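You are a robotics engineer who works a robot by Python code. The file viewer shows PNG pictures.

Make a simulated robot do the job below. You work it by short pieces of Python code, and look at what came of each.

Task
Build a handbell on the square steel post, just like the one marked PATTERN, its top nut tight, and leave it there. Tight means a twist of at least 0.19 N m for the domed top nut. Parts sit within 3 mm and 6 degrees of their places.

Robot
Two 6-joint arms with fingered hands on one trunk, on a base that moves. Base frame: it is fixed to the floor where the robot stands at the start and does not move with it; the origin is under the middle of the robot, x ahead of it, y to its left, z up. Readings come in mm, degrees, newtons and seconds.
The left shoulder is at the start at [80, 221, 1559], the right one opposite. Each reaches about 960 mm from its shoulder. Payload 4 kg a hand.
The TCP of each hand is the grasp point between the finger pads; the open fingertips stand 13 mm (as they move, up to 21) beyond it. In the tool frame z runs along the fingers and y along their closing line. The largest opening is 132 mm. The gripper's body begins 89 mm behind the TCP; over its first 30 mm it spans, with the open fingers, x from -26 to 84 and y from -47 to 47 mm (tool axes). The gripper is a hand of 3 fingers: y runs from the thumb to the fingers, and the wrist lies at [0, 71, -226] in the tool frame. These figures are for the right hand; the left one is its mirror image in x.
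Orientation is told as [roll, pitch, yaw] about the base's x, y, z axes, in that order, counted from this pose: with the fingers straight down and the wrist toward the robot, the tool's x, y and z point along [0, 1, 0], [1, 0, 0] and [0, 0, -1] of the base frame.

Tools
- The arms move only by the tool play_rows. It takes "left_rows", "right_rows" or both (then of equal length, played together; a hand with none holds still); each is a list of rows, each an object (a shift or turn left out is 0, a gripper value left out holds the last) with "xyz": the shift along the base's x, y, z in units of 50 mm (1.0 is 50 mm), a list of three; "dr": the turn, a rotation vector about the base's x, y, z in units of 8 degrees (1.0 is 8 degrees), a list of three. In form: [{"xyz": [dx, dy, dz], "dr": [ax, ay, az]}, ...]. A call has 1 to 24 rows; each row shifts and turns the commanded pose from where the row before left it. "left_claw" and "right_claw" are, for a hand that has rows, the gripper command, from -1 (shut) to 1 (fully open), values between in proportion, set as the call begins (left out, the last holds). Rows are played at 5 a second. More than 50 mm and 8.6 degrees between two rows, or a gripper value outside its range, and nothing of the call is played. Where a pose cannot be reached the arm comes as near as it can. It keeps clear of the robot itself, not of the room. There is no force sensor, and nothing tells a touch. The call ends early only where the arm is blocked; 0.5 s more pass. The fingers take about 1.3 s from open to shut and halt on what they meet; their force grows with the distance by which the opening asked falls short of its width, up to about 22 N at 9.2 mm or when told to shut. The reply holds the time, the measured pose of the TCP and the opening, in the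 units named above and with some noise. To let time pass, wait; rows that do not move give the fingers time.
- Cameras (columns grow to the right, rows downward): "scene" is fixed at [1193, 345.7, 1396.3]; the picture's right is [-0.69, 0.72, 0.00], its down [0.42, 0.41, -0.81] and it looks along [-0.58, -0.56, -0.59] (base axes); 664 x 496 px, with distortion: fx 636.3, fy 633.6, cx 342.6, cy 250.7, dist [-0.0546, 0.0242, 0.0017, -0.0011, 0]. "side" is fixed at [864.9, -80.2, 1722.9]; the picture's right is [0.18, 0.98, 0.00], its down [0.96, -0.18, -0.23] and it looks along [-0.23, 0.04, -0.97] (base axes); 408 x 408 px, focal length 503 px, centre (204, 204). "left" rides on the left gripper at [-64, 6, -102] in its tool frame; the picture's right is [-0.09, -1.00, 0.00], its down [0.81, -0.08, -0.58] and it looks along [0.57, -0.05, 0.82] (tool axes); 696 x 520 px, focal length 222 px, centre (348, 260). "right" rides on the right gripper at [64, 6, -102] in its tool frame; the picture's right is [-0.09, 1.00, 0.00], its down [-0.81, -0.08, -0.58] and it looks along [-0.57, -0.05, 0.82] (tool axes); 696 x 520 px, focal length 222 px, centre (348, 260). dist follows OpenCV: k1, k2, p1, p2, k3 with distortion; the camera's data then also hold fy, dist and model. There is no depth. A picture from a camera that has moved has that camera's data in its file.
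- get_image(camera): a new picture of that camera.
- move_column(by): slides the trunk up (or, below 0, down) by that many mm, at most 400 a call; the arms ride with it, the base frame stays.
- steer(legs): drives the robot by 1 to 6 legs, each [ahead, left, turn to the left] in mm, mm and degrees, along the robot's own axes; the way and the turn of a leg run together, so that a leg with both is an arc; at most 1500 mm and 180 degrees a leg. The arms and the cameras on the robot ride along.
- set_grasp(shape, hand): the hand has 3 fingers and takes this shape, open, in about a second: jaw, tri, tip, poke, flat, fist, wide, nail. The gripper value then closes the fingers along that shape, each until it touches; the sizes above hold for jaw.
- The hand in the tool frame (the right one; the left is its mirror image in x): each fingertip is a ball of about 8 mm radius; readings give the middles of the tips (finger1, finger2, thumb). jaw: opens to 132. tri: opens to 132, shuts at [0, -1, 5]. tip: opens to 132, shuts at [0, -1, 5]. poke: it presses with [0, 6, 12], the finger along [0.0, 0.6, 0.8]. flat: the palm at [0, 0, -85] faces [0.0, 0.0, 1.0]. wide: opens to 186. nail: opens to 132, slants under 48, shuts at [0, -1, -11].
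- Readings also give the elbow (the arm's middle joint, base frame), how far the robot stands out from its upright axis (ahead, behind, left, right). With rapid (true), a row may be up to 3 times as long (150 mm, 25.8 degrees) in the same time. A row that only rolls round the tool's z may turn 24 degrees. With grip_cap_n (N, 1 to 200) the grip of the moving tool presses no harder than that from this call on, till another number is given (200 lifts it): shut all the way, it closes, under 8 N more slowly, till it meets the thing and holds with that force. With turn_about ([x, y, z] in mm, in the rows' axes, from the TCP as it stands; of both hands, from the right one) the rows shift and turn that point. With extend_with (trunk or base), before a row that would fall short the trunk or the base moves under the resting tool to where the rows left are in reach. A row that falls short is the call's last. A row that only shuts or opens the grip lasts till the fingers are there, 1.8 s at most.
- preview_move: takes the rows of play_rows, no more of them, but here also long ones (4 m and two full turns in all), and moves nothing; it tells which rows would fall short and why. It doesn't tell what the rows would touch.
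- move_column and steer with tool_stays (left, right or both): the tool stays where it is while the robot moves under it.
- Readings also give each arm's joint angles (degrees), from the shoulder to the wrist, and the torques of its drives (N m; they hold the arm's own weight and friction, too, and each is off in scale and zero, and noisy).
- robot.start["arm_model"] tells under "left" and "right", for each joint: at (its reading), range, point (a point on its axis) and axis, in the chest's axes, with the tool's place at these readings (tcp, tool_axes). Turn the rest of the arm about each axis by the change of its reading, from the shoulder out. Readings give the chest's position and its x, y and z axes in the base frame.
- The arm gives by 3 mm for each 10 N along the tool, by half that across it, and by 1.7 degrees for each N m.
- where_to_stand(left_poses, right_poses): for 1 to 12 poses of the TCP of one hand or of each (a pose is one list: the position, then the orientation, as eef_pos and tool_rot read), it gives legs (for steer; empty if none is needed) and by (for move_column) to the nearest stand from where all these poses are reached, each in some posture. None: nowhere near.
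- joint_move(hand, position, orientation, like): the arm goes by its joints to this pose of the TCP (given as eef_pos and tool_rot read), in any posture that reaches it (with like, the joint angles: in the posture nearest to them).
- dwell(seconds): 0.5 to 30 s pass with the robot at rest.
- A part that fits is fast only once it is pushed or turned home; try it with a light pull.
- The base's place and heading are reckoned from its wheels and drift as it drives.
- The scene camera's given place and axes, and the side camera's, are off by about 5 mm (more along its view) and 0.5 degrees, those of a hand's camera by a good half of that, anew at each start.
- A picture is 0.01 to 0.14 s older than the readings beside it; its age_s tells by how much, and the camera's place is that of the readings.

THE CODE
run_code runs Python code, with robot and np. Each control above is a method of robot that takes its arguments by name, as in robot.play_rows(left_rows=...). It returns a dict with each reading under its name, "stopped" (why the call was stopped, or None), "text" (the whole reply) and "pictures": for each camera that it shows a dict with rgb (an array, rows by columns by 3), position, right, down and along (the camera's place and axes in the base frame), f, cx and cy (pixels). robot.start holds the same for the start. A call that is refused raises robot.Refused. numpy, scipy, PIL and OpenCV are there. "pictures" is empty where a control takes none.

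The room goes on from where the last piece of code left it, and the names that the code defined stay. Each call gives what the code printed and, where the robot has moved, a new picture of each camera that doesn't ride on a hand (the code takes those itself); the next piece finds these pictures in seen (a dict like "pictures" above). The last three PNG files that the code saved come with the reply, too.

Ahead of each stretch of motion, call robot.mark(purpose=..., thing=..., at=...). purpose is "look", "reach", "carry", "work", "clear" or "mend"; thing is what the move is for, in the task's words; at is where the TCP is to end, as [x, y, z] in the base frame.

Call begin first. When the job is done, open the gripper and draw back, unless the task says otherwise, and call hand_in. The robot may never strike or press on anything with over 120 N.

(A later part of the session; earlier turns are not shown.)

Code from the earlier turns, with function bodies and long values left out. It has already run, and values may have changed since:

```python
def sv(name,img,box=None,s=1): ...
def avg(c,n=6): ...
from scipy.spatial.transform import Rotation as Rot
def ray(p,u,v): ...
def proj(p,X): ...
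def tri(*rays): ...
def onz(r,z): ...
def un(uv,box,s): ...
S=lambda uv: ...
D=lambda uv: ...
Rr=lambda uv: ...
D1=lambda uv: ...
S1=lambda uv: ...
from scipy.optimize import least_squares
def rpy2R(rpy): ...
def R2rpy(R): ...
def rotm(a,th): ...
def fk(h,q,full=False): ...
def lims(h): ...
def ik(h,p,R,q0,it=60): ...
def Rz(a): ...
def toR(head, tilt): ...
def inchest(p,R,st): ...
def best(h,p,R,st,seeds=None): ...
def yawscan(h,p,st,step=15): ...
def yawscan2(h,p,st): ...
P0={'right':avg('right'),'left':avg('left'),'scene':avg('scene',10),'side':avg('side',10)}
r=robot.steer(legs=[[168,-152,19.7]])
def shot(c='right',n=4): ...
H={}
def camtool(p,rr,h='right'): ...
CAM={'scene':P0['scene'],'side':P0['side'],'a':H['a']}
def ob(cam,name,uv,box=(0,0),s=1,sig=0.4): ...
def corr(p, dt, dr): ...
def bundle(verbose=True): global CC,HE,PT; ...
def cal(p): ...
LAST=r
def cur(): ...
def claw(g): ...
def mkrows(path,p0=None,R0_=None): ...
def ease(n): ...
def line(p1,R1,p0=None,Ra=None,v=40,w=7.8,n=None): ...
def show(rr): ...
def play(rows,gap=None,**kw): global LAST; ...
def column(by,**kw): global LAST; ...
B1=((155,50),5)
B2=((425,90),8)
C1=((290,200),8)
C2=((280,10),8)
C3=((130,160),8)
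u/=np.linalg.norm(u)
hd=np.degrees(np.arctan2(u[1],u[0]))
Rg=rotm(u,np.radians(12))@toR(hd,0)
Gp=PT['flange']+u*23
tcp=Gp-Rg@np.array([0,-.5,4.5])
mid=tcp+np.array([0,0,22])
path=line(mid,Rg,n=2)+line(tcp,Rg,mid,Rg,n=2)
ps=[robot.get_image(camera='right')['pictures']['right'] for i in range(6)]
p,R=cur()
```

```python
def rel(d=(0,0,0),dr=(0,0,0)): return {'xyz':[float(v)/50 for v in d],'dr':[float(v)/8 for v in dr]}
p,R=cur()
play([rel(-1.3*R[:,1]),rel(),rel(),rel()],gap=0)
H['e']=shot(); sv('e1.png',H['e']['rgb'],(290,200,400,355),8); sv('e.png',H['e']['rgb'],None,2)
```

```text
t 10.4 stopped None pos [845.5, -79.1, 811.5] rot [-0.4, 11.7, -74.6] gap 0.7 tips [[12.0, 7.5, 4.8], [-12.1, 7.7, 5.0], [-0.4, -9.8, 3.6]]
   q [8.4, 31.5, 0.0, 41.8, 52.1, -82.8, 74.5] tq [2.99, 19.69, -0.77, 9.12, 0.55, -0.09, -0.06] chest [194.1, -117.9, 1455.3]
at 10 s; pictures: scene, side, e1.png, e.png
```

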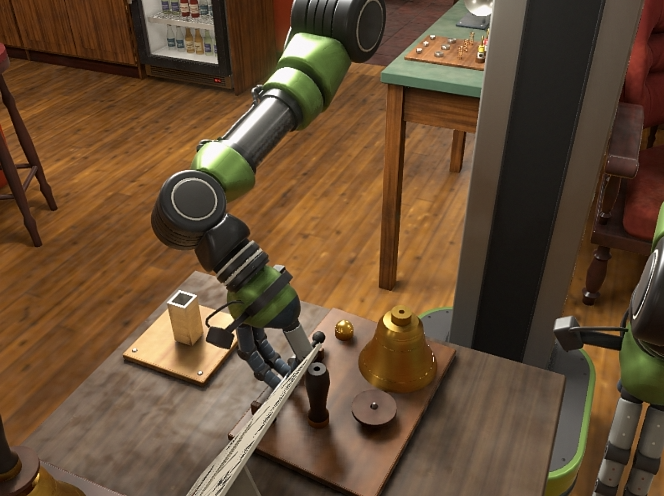

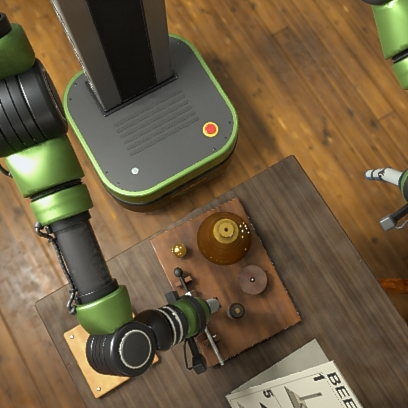

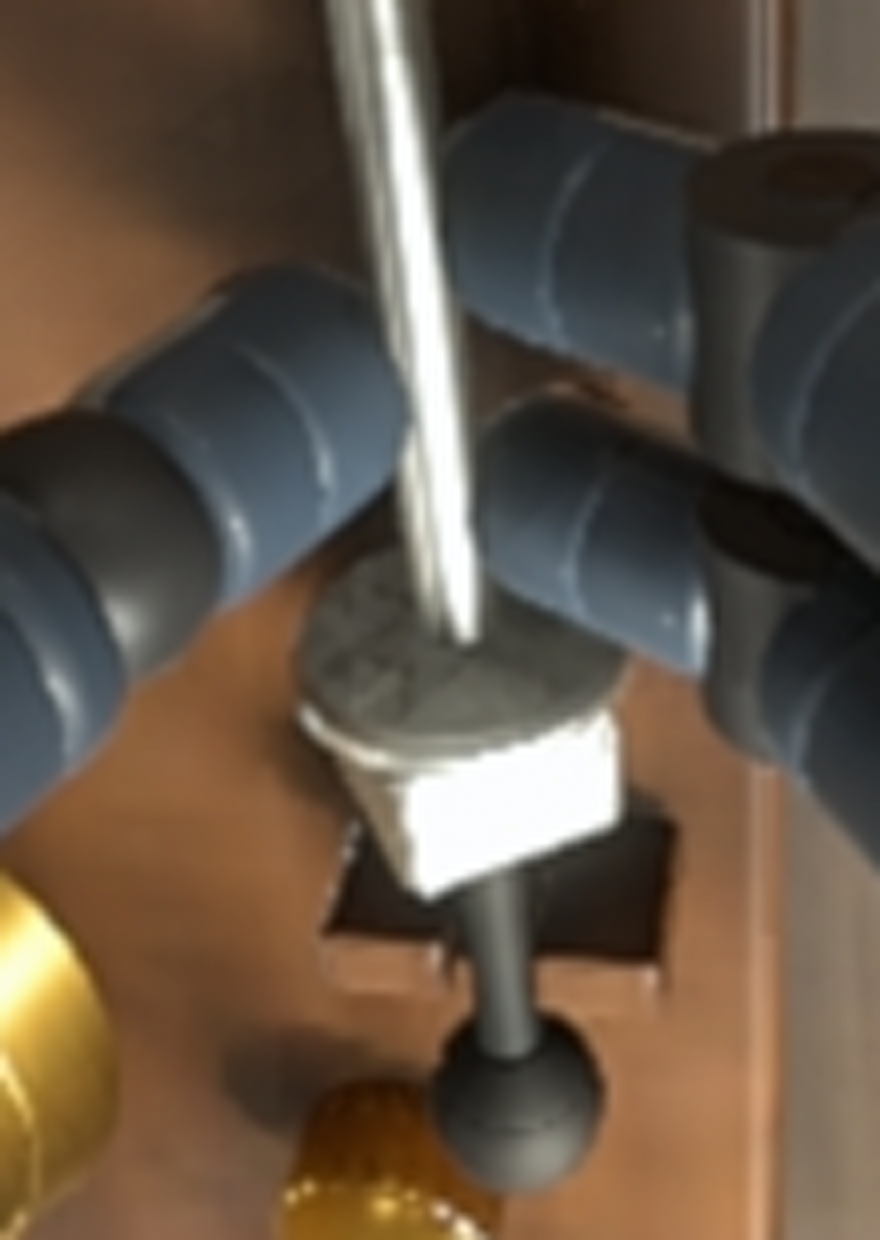

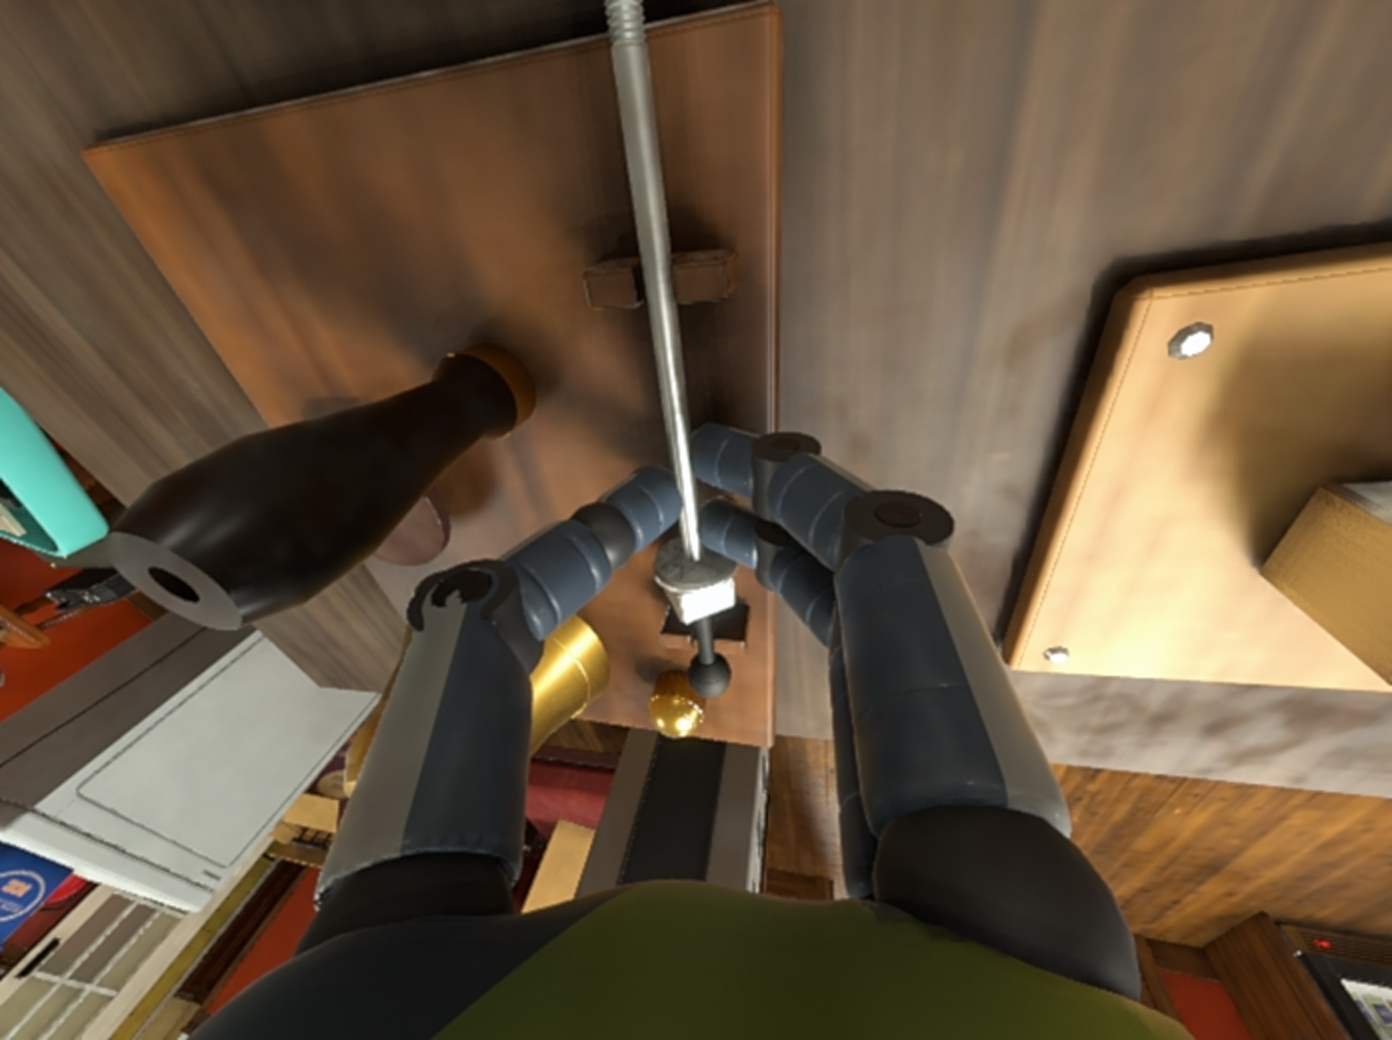

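```python
post=np.mean([PT[n] for n in ['pA','pB','pC','pD']],0); print(post)
robot.mark(purpose='carry',thing='clapper rod',at=[float(post[0]),float(post[1]),884])
play([rel((0,-1,10)),rel((1,-5,22)),rel((3,-12,25))])
H['f']=shot(); sv('f1.png',H['f']['rgb'],(290,200,400,355),8); sv('f.png',H['f']['rgb'],None,2)
```

```text
[ 876.38 -241.97  856.  ]
t 11.6 stopped None pos [849.2, -96.0, 868.6] rot [-0.3, 11.7, -74.6] gap 2.4 tips [[12.0, 7.5, 4.8], [-12.2, 8.9, 4.8], [0.1, -8.2, 2.4]]
   q [10.3, 27.4, 0.0, 58.6, 51.3, -92.1, 83.3] tq [3.12, 19.02, -0.58, 9.47, 0.93, -0.18, 0.09] chest [194.2, -118.2, 1455.4]
at 12 s; pictures: scene, side, f1.png, f.png
```

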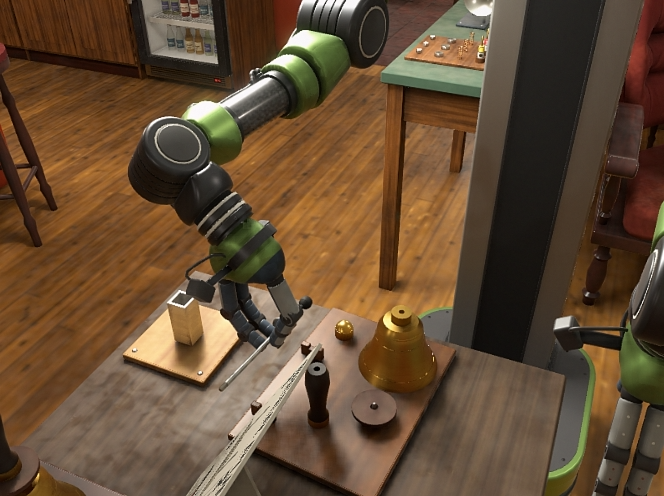

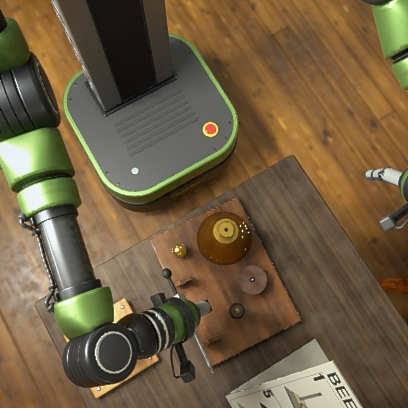

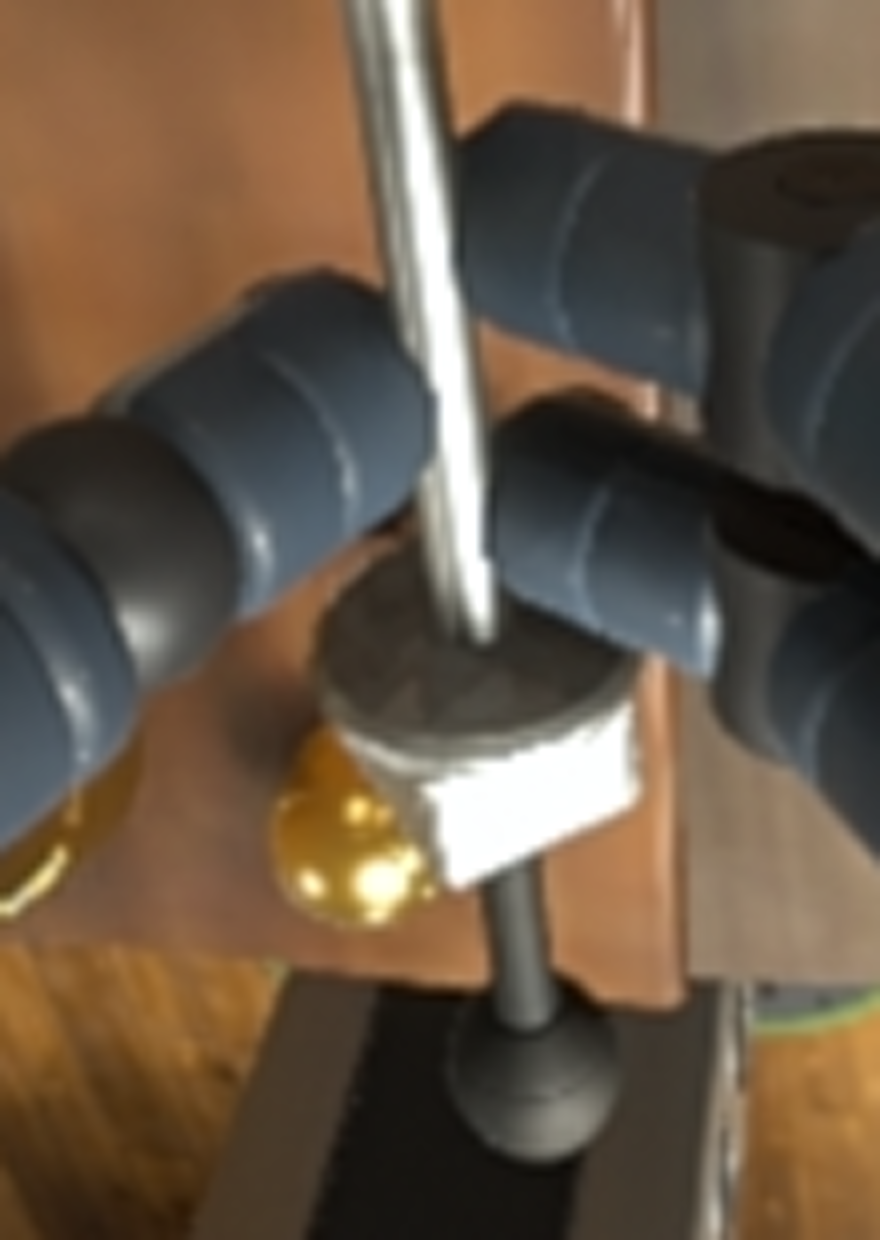

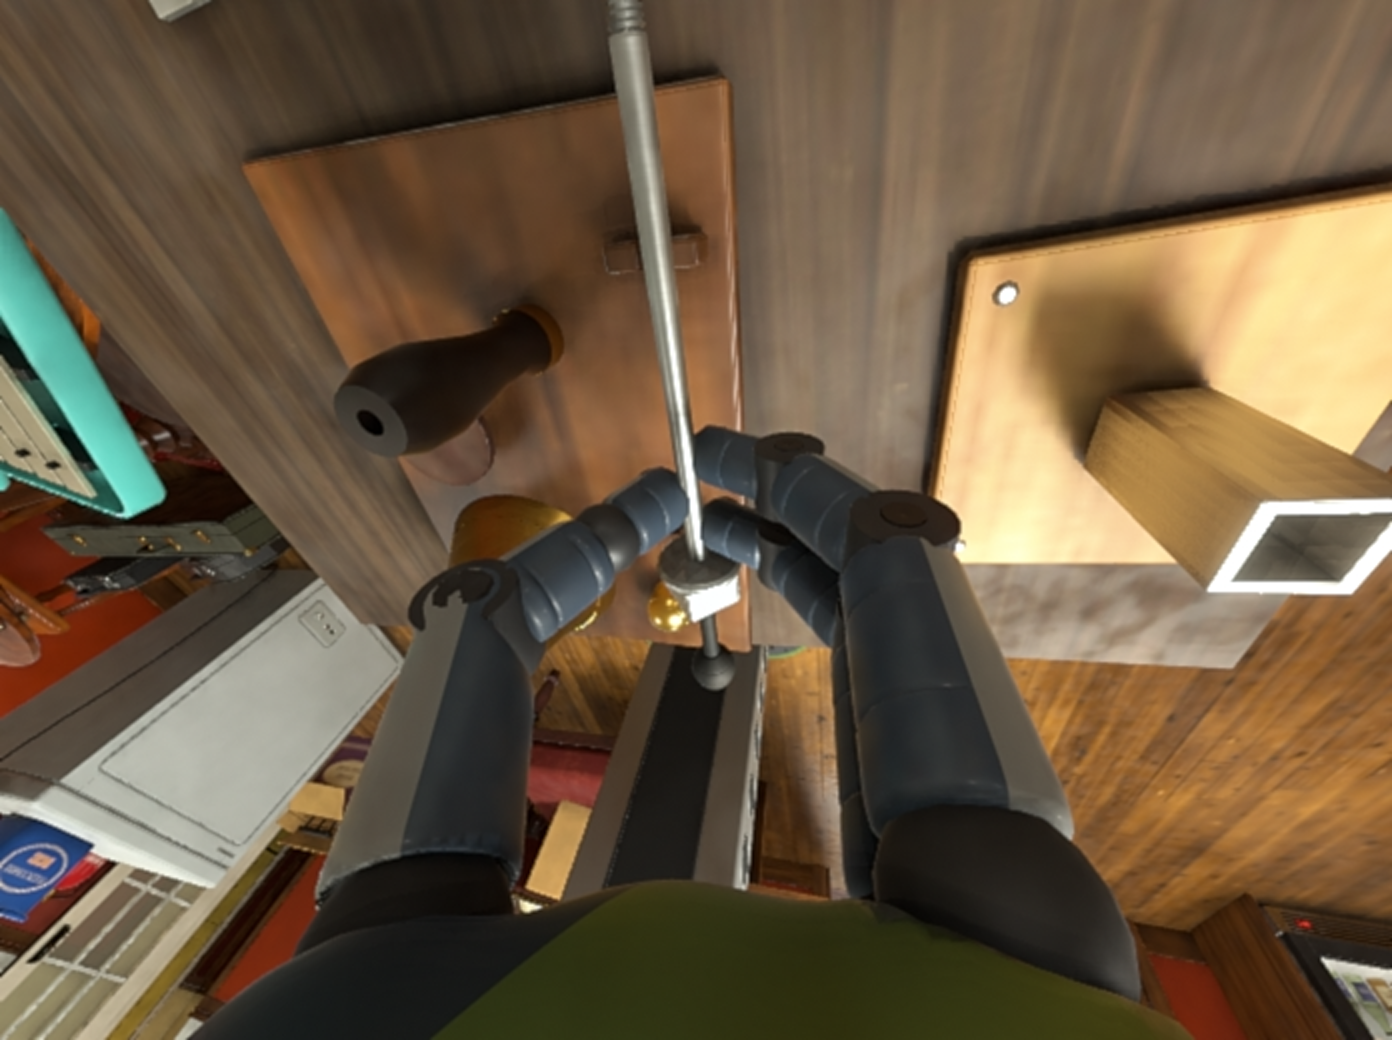

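```python
# camera in tool frame: mean of the readings so far, then the hand-eye correction
CT=[camtool(H['a'],r),camtool(P0['right'],robot.start),camtool(H['f'],LAST)]
ctp=np.array([64.3,5.6,-101.8]); M=np.mean([c[1] for c in CT],0); U,_,Vt=np.linalg.svd(M); ctR=U@Vt
print([c[0] for c in CT],np.round(ctR,4).tolist())
def tcam():
    return cal({'position':ctp,'right':ctR[:,0],'down':ctR[:,1],'along':ctR[:,2],'f':222.1,'cx':348.,'cy':260.})
RODM={'flange':[0,0,0],'ball':[-58.7,0,0],'q1':[-17.3,-9,-9],'q2':[-17.3,9,-9]}
def fitrod(obs,linepts=(),prior=True):
    tc=tcam()
    def pose(x): return x[:3],Rot.from_euler('xyz',x[3:],degrees=True).as_matrix()
    def f(x):
        t,R=pose(x); res=[(proj(tc,t+R@np.array(RODM[k]))[0]-uv)/.5 for k,uv in obs.items()]
        a,b=proj(tc,[t,t+R[:,0]*100]); n=np.array([a[1]-b[1],b[0]-a[0]]); n/=np.linalg.norm(n)
        res+= [[(np.array(uv)-a)@n/.4] for uv in linepts]
        g=t+R[:,0]*(-t[0]/R[0,0]); res.append((g[1:]-np.array([0,4.5]))/1.5)
        return np.concatenate(res)
    s=least_squares(f,[-23,0,4.5,20,0,0]); print('rod in tool',s.x,'res',s.fun); return pose(s.x)
RODM['thr']=[108.5,0,0]
print('thread start',(onz(ray(CC['c'],*un((338,370),*C2)),807.1)-PT['flange'])@u)
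t_,R_=fitrod({'flange':un((476,636),*C1),'ball':un((536,1072),*C1),'q1':un((455,890),*C1),'q2':un((638,795),*C1)},[un((628,32),(0,0),2)])
# wanted rod frame: x up, square lined up with the post
Rw=toR(20.6,90); Rt=Rw@R_.T; print(R2rpy(Rt),Rt[:,2],np.degrees(np.arctan2(Rt[1,2],Rt[0,2])))
tgt=post+np.array([0,0,12+8+58.7])-Rt@t_; print(tgt)
p,R=cur()
L=line(tgt,Rt); n=len(L)
path=[]
for (pp,RR),s in zip(L,ease(n)):
    pp=pp.copy(); pp[2]=p[2]+(tgt[2]-p[2])*(1-(1-s)**2); path.append((pp,RR))
print([np.round(pp+RR@(t_+R_@np.array(RODM['ball']))).tolist() for pp,RR in path])
rows=mkrows(path); print(robot.preview_move(right_rows=rows)['text'])
```

```text
[array([  65.01,    5.69, -100.4 ]), array([  63.78,    4.22, -101.3 ]), array([  65.44,    6.68, -101.7 ])] [[-0.093, -0.8144, -0.5728], [0.9957, -0.0762, -0.0534], [-0.0002, -0.5753, 0.8179]]
thread start 110.3138336977284
rod in tool [-25.47   0.37   7.9   30.19   2.03  -0.8 ] res [-0.43 -1.73 -0.7  -0.61  0.21  1.62  0.98  0.84  0.06  0.01  1.67]
[ 87.97   0.8  -99.62] [ 0.99 -0.17 -0.04] -9.587743165122161
[ 869.48 -240.78  960.43]
[[769.0, -122.0, 861.0], [773.0, -131.0, 865.0], [778.0, -140.0, 868.0], [784.0, -149.0, 870.0], [792.0, -158.0, 871.0], [800.0, -168.0, 872.0], [810.0, -178.0, 873.0], [821.0, -189.0, 873.0], [833.0, -200.0, 874.0], [845.0, -211.0, 874.0], [857.0, -223.0, 875.0], [869.0, -235.0, 876.0], [876.0, -242.0, 876.0]]
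every row is in reach
right fingertips at the last pose, as now bent (base frame): [[874.0, -250.0, 973.0], [873.0, -251.0, 949.0], [875.0, -234.0, 961.0]]
at 12 s; pictures: scene, side
```

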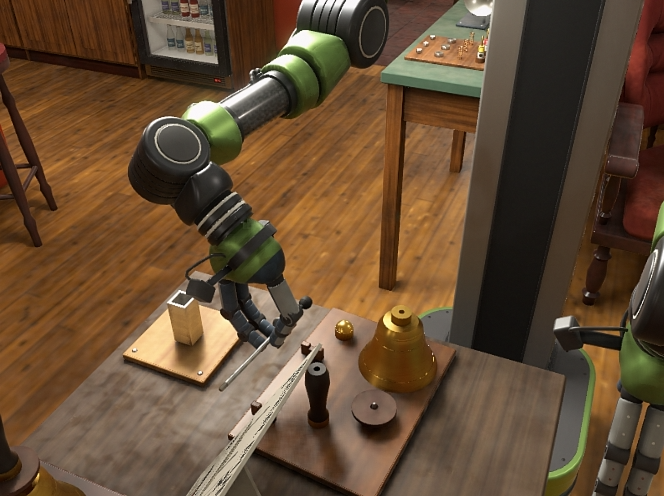

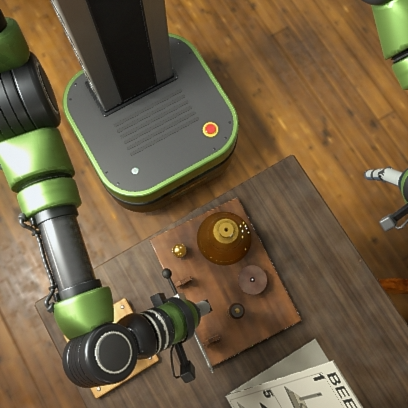

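```python
path=[(pp+np.array([0,0,5*np.sin(np.pi*(i+1)/n)]),RR) for i,(pp,RR) in enumerate(path)]
play(mkrows(path))
H['g']=shot(); sv('g1.png',H['g']['rgb'],(290,200,420,420),6); sv('g.png',H['g']['rgb'],None,2)
Sg=avg('scene'); Dg=avg('side')
sv('g2.png',Sg['rgb'],(100,120,260,350),5)
```

```text
t 15.0 stopped None pos [868.3, -240.7, 960.5] rot [88.0, 0.7, -99.6] gap 2.4 tips [[12.0, 7.5, 4.8], [-12.5, 7.5, 5.0], [0.1, -8.2, 2.4]]
   q [15.2, -10.7, 0.0, 88.4, 112.1, -27.8, -23.4] tq [2.45, 7.42, -0.59, 12.02, 0.31, -0.38, -0.36] chest [193.2, -117.3, 1454.2]
at 15 s; pictures: scene, side, g1.png, g.png, g2.png
```

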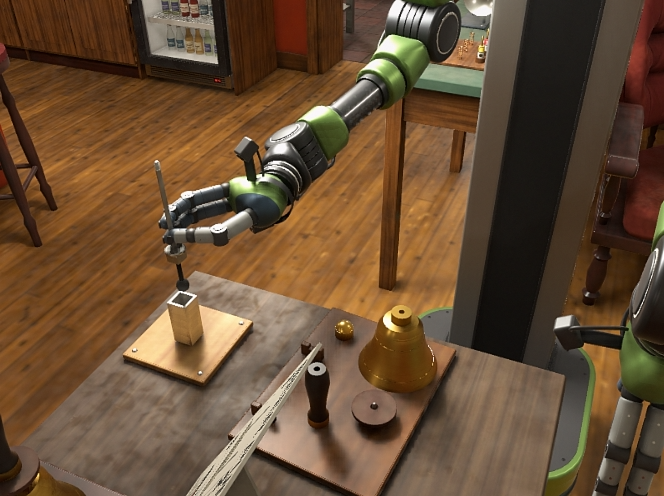

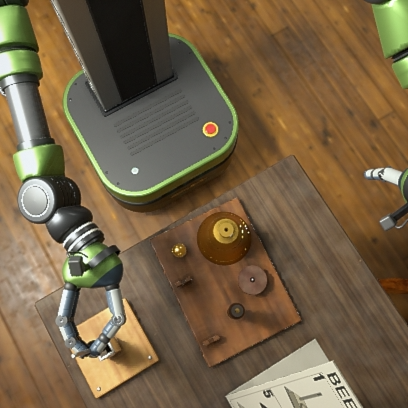

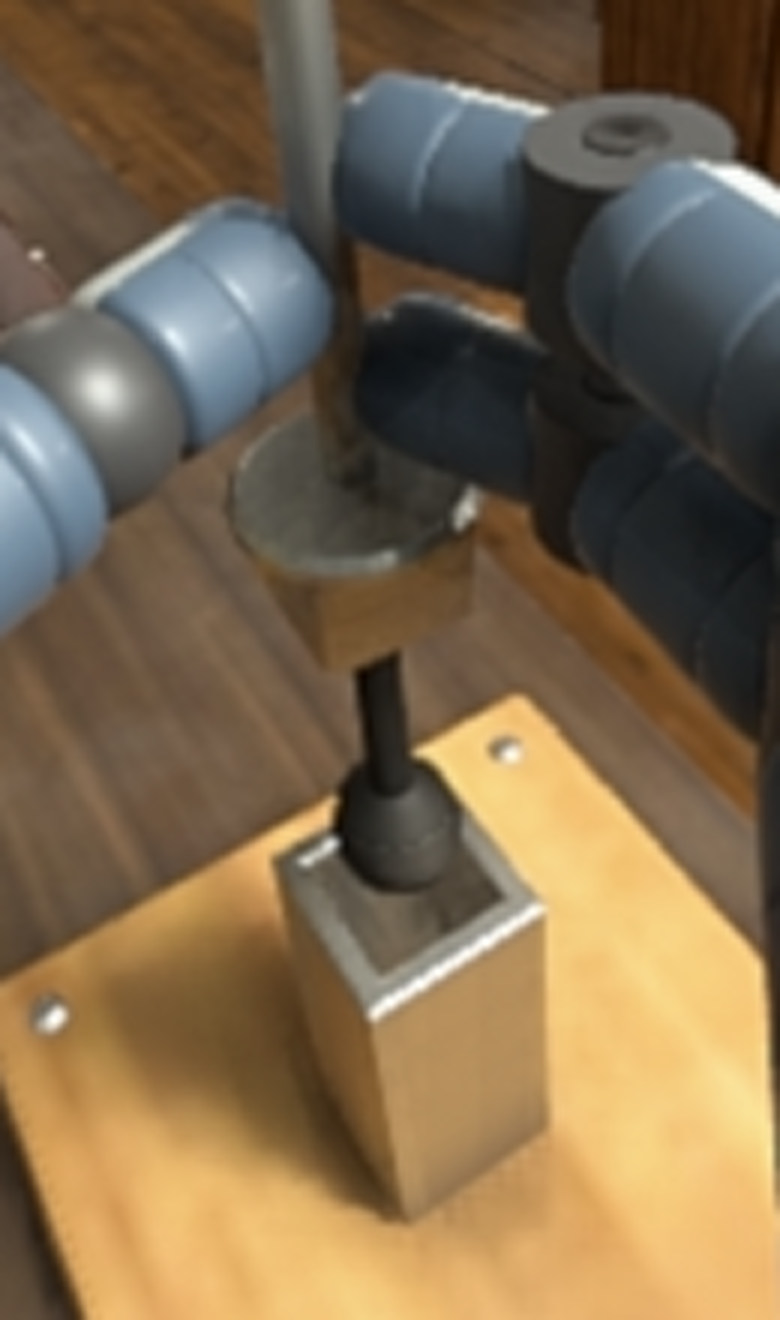

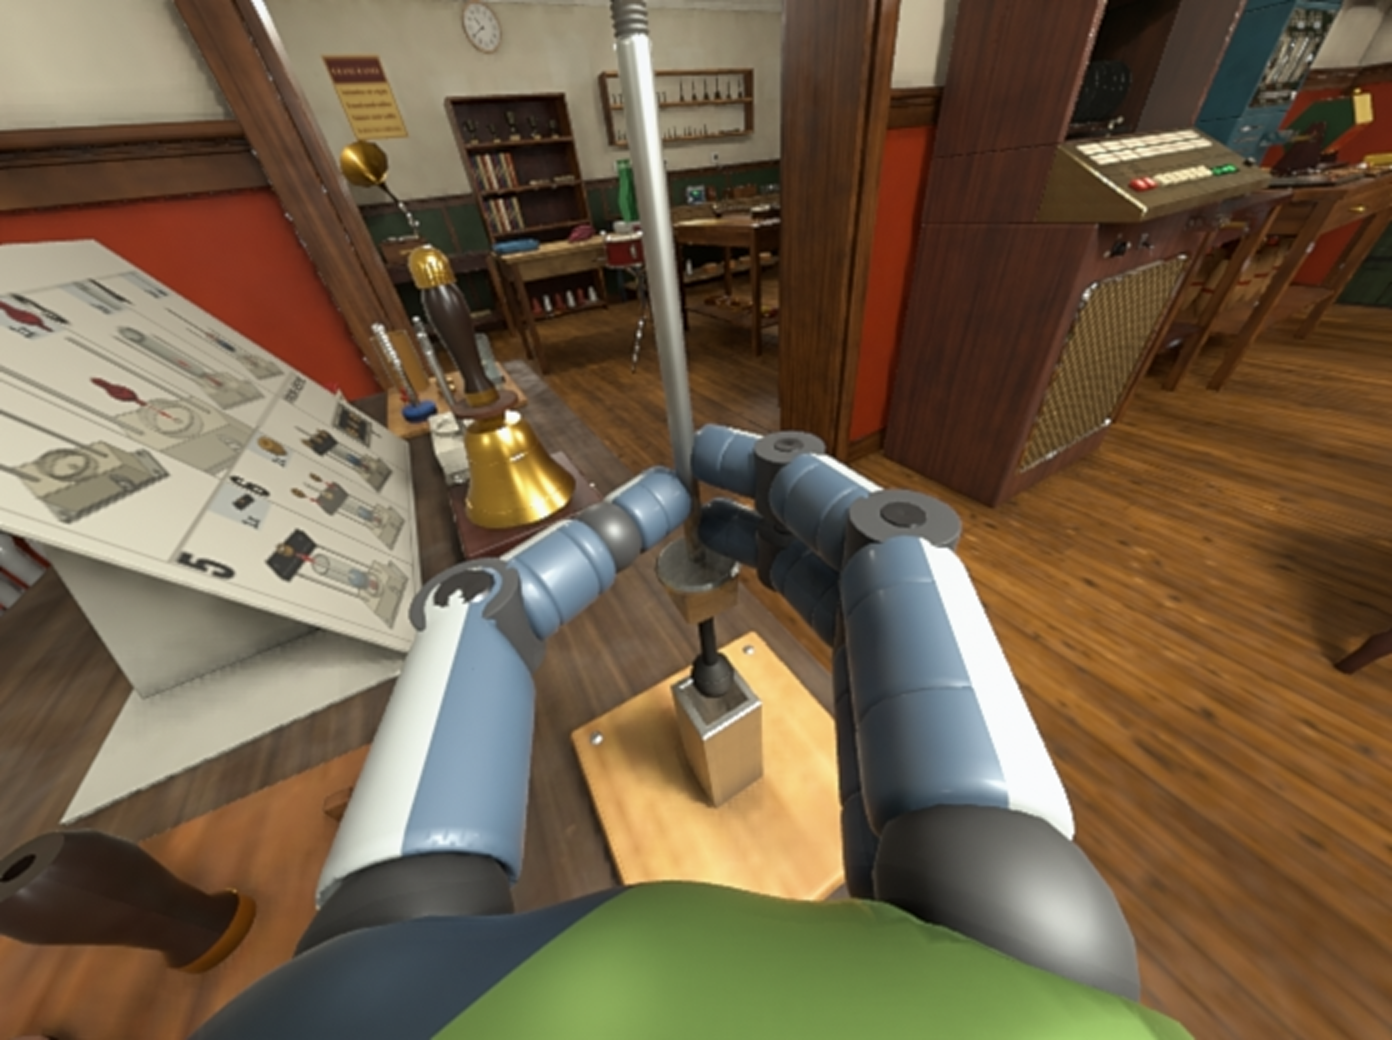

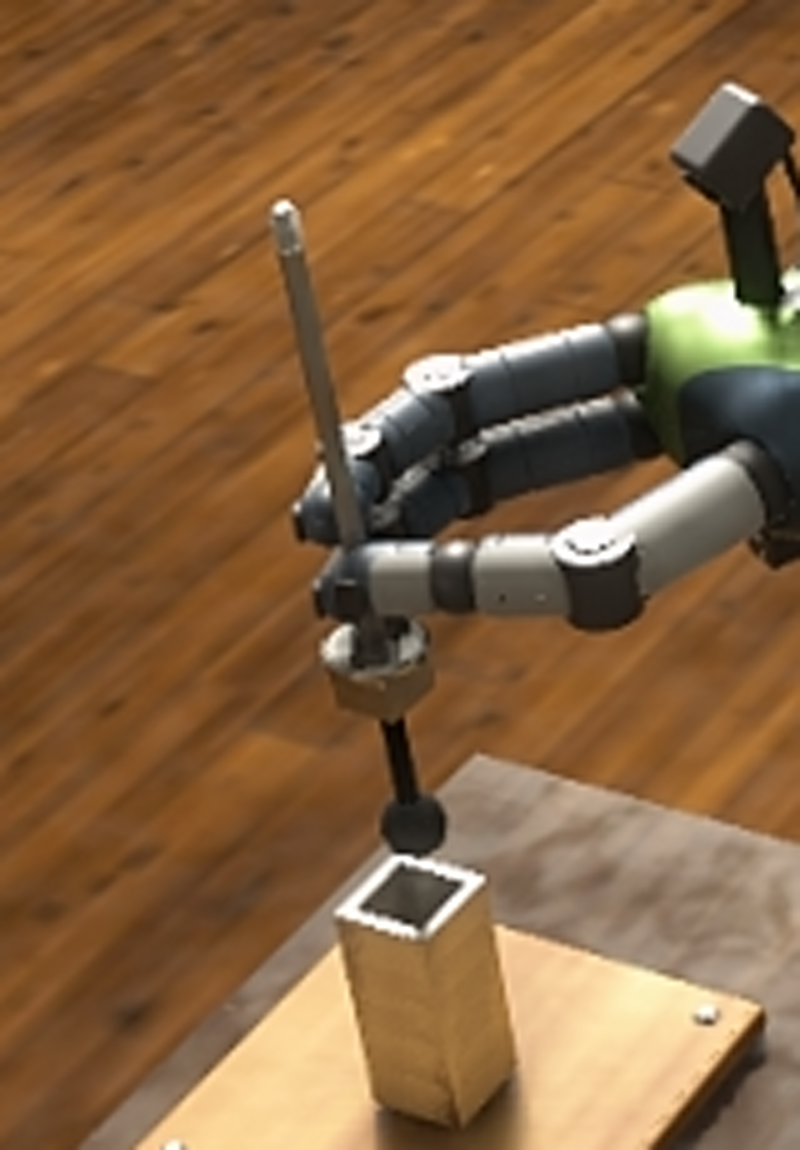

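```python
CAM['g']=H['g']; G1=((290,200),6); G2=((100,120),5)
ob('g','pB',(372,1021),*G1,.5);ob('g','pA',(548,906),*G1,.5);ob('g','pC',(273,859),*G1,.5);ob('g','s2',(49,1015),*G1);ob('g','s3',(506,750),*G1);ob('g','handlehole',(18,866),(0,0),2,1.)
ob('g','ball2',(399,823),*G1,.3);ob('scene','ball2',(413,822),*G2,.3)
ob('g','flange2',(353,480),*G1,.8);ob('scene','flange2',(376,649),*G2,.5)
ob('g','thr2',(632,34),(0,0),2,.8);ob('scene','thr2',(292,254),*G2,.6)
bundle()
sv('pat.png',H['g']['rgb'],(180,110,310,290),7)
sv('g3.png',Dg['rgb'],(55,310,135,390),12)
```

```text
he [ 2.36 -0.   -0.83  0.06  0.04 -0.36]
scene [-0.8  -0.97  1.58 -0.08  0.44  0.04]
side [ 3.2  -1.08 -6.54 -0.07  0.42 -0.26]
a [-0.02  0.22 -0.57 -0.1  -0.01 -0.01]
b [ 0.7  -0.78  0.17  0.02  0.08 -0.03]
c [-0.24 -0.29 -0.29  0.07 -0.02  0.  ]
d [-0.16  0.75  0.61  0.02 -0.04 -0.01]
g [-0.04  0.08  0.06 -0.01 -0.    0.  ]
ball [ 767.85 -100.08  807.79] []
ball2 [ 871.65 -241.84  879.13] []
bellhole [717.91  -4.91 879.66] []
c1 [ 696.61 -143.1   789.05] [('scene', [-0.7, -0.5])]
c2 [645.39  36.3  789.11] []
c3 [941.69 -74.01 789.12] [('side', [-0.6, -0.5]), ('c', [-1.1, -0.8])]
flange [824.43 -84.33 808.66] []
flange2 [ 873.77 -241.61  936.1 ] []
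handlehole [855.22 -12.66 878.16] [('g', [-0.8, -0.0])]
pA [ 868.12 -260.19  857.8 ] []
pB [ 858.45 -233.87  857.62] [('a', [0.0, 0.8]), ('c', [-1.4, 0.5])]
pC [ 884.46 -223.86  857.42] [('c', [0.8, -0.1])]
pD [ 894.39 -250.07  857.72] []
peg [804.67  30.08 810.29] [('b', [-0.3, 0.8])]
q1 [806.24 -83.99 818.65] []
q2 [810.71 -99.78 811.52] []
rodtip [941.18 -51.09 808.67] [('side', [0.7, -0.1])]
s1 [ 809.87 -211.89  790.32] []
s2 [ 906.8  -175.66  790.25] []
s3 [ 943.17 -272.63  790.33] []
s4 [ 846.04 -308.59  790.3 ] []
thr2 [ 875.68 -242.4  1048.94] [('scene', [-0.1, -1.2])]
at 15 s; pictures: pat.png, g3.png
```

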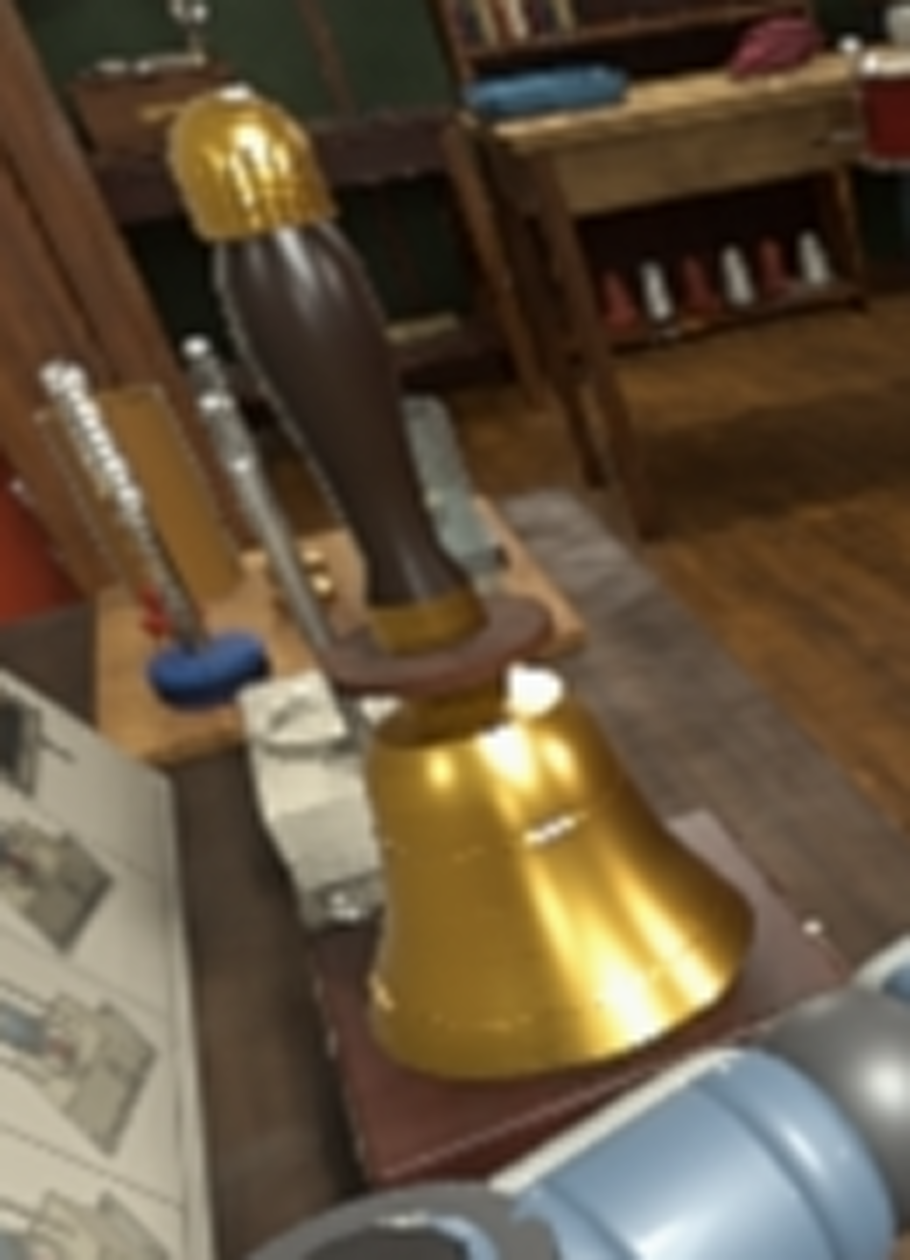

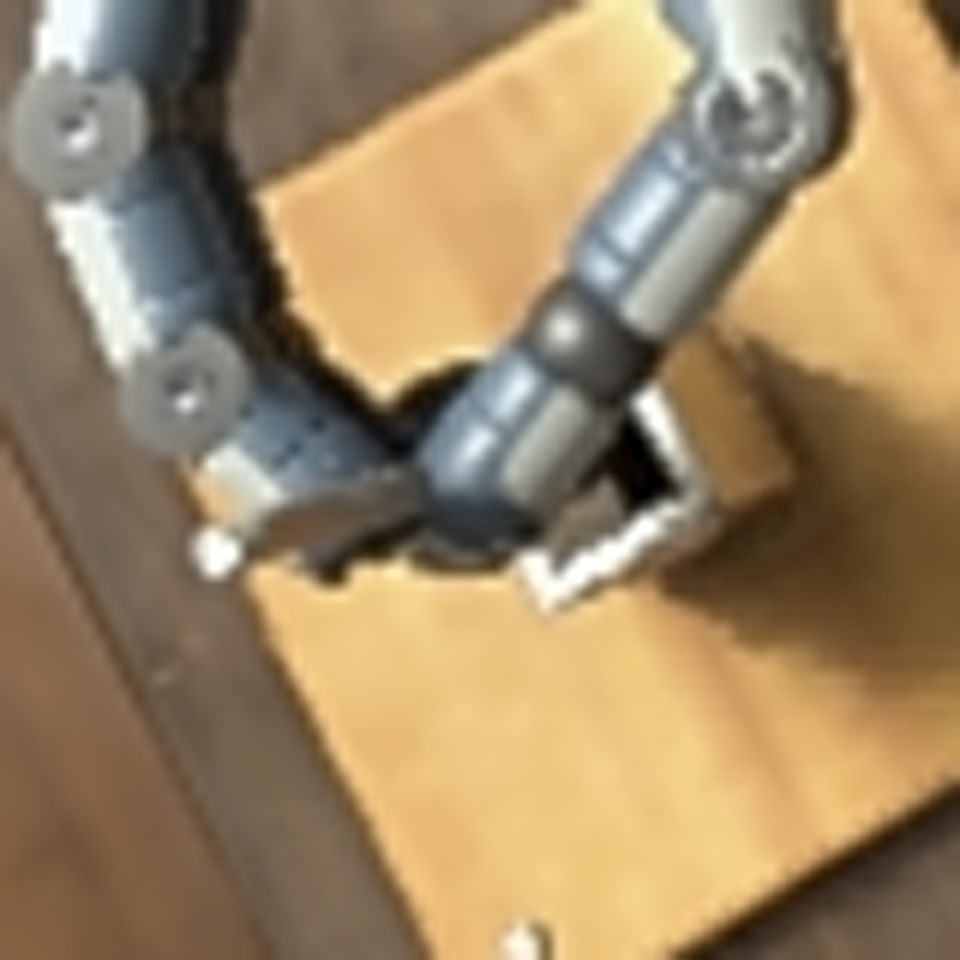

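```python
post=np.mean([PT[n] for n in ['pA','pB','pC','pD']],0)
tip,e=tri(ray(CC['scene'],*un((284,209),*G2)),ray(CC['side'],*un((216,552),(55,310),12))); print('tip',tip,e,'post',post)
ax=tip-PT['ball2']; print(np.linalg.norm(ax)); ax/=np.linalg.norm(ax); print(ax)
zq=PT['ball2'][2]+41.4
qa=onz(ray(CC['g'],*un((327,672),*G1)),zq); qb=onz(ray(CC['g'],*un((473,607),*G1)),zq)
print(qa,qb,np.linalg.norm(qb-qa),np.degrees(np.arctan2(*(qb-qa)[[1,0]]))+90)
a_,b_=[onz(ray(CC['g'],*un(v,*G1)),post[2]) for v in [(382,977),(503,899)]]; print('inner',a_,b_,np.linalg.norm(a_-b_),np.degrees(np.arctan2(*(b_-a_)[[1,0]]))+90)
t_,R_=fitrod({'flange':un((353,480),*G1),'ball':un((399,823),*G1),'q1':un((327,672),*G1),'q2':un((473,607),*G1)},[un((632,34),(0,0),2)])
```

```text
tip [ 875.31 -243.81 1058.27] [0.34, 0.34] post [ 876.36 -242.    857.64]
179.18945754136394
[ 0.02 -0.01  1.  ]
[ 862.92 -235.63  920.53] [ 867.81 -252.35  920.53] 17.41830737719354 16.286509877033637
inner [ 863.75 -236.23  857.64] [ 871.   -254.61  857.64] 19.759336322320127 21.515215319159395
rod in tool [-25.94  -0.09   6.39  26.01  -0.6   -0.55] res [-0.24 -1.94 -1.16 -0.56  0.6   1.08  0.98  1.49  0.14 -0.22  1.44]
at 15 s; pictures: none, as the robot has not moved
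```

```python
def align(a,b=np.array([0,0,1.])):
    v=np.cross(a,b); s=np.linalg.norm(v); return Rot.from_rotvec(v/s*np.arcsin(s)).as_matrix() if s>1e-9 else np.eye(3)
def rv(Rm): return np.degrees(Rot.from_matrix(Rm).as_rotvec())
p,R=cur()
dR=Rz(4.2)@align(ax); b=PT['ball2']
d=np.r_[post[:2],b[2]]+dR@(p-b)-p; print(d,rv(dR))
play([rel(d+np.array([0,0,-3]),rv(dR)),rel((0,0,-4)),rel((0,0,-9)),rel((0,0,-15)),rel((0,0,-16)),rel((0,0,-10))])
H['h']=shot(); sv('h1.png',H['h']['rgb'],(300,230,410,360),10)
Sh=avg('scene'); Dh=avg('side')
sv('h2.png',Sh['rgb'],(140,190,230,330),9); sv('h3.png',Dh['rgb'],(55,310,135,390),12)
```

```text
[ 2.91  0.36 -0.1 ] [-0.59 -1.19  4.2 ]
t 17.6 stopped None pos [872.8, -239.3, 903.8] rot [89.3, 0.4, -95.5] gap 1.5 tips [[12.0, 7.5, 4.8], [-12.5, 7.5, 5.0], [0.1, -8.2, 2.4]]
   q [18.1, -5.9, 0.0, 72.7, 121.4, -39.1, -37.5] tq [3.13, 8.98, -1.48, 10.95, 0.36, -0.65, -0.39] chest [193.4, -117.4, 1454.2]
at 18 s; pictures: scene, side, h1.png, h2.png, h3.png
```

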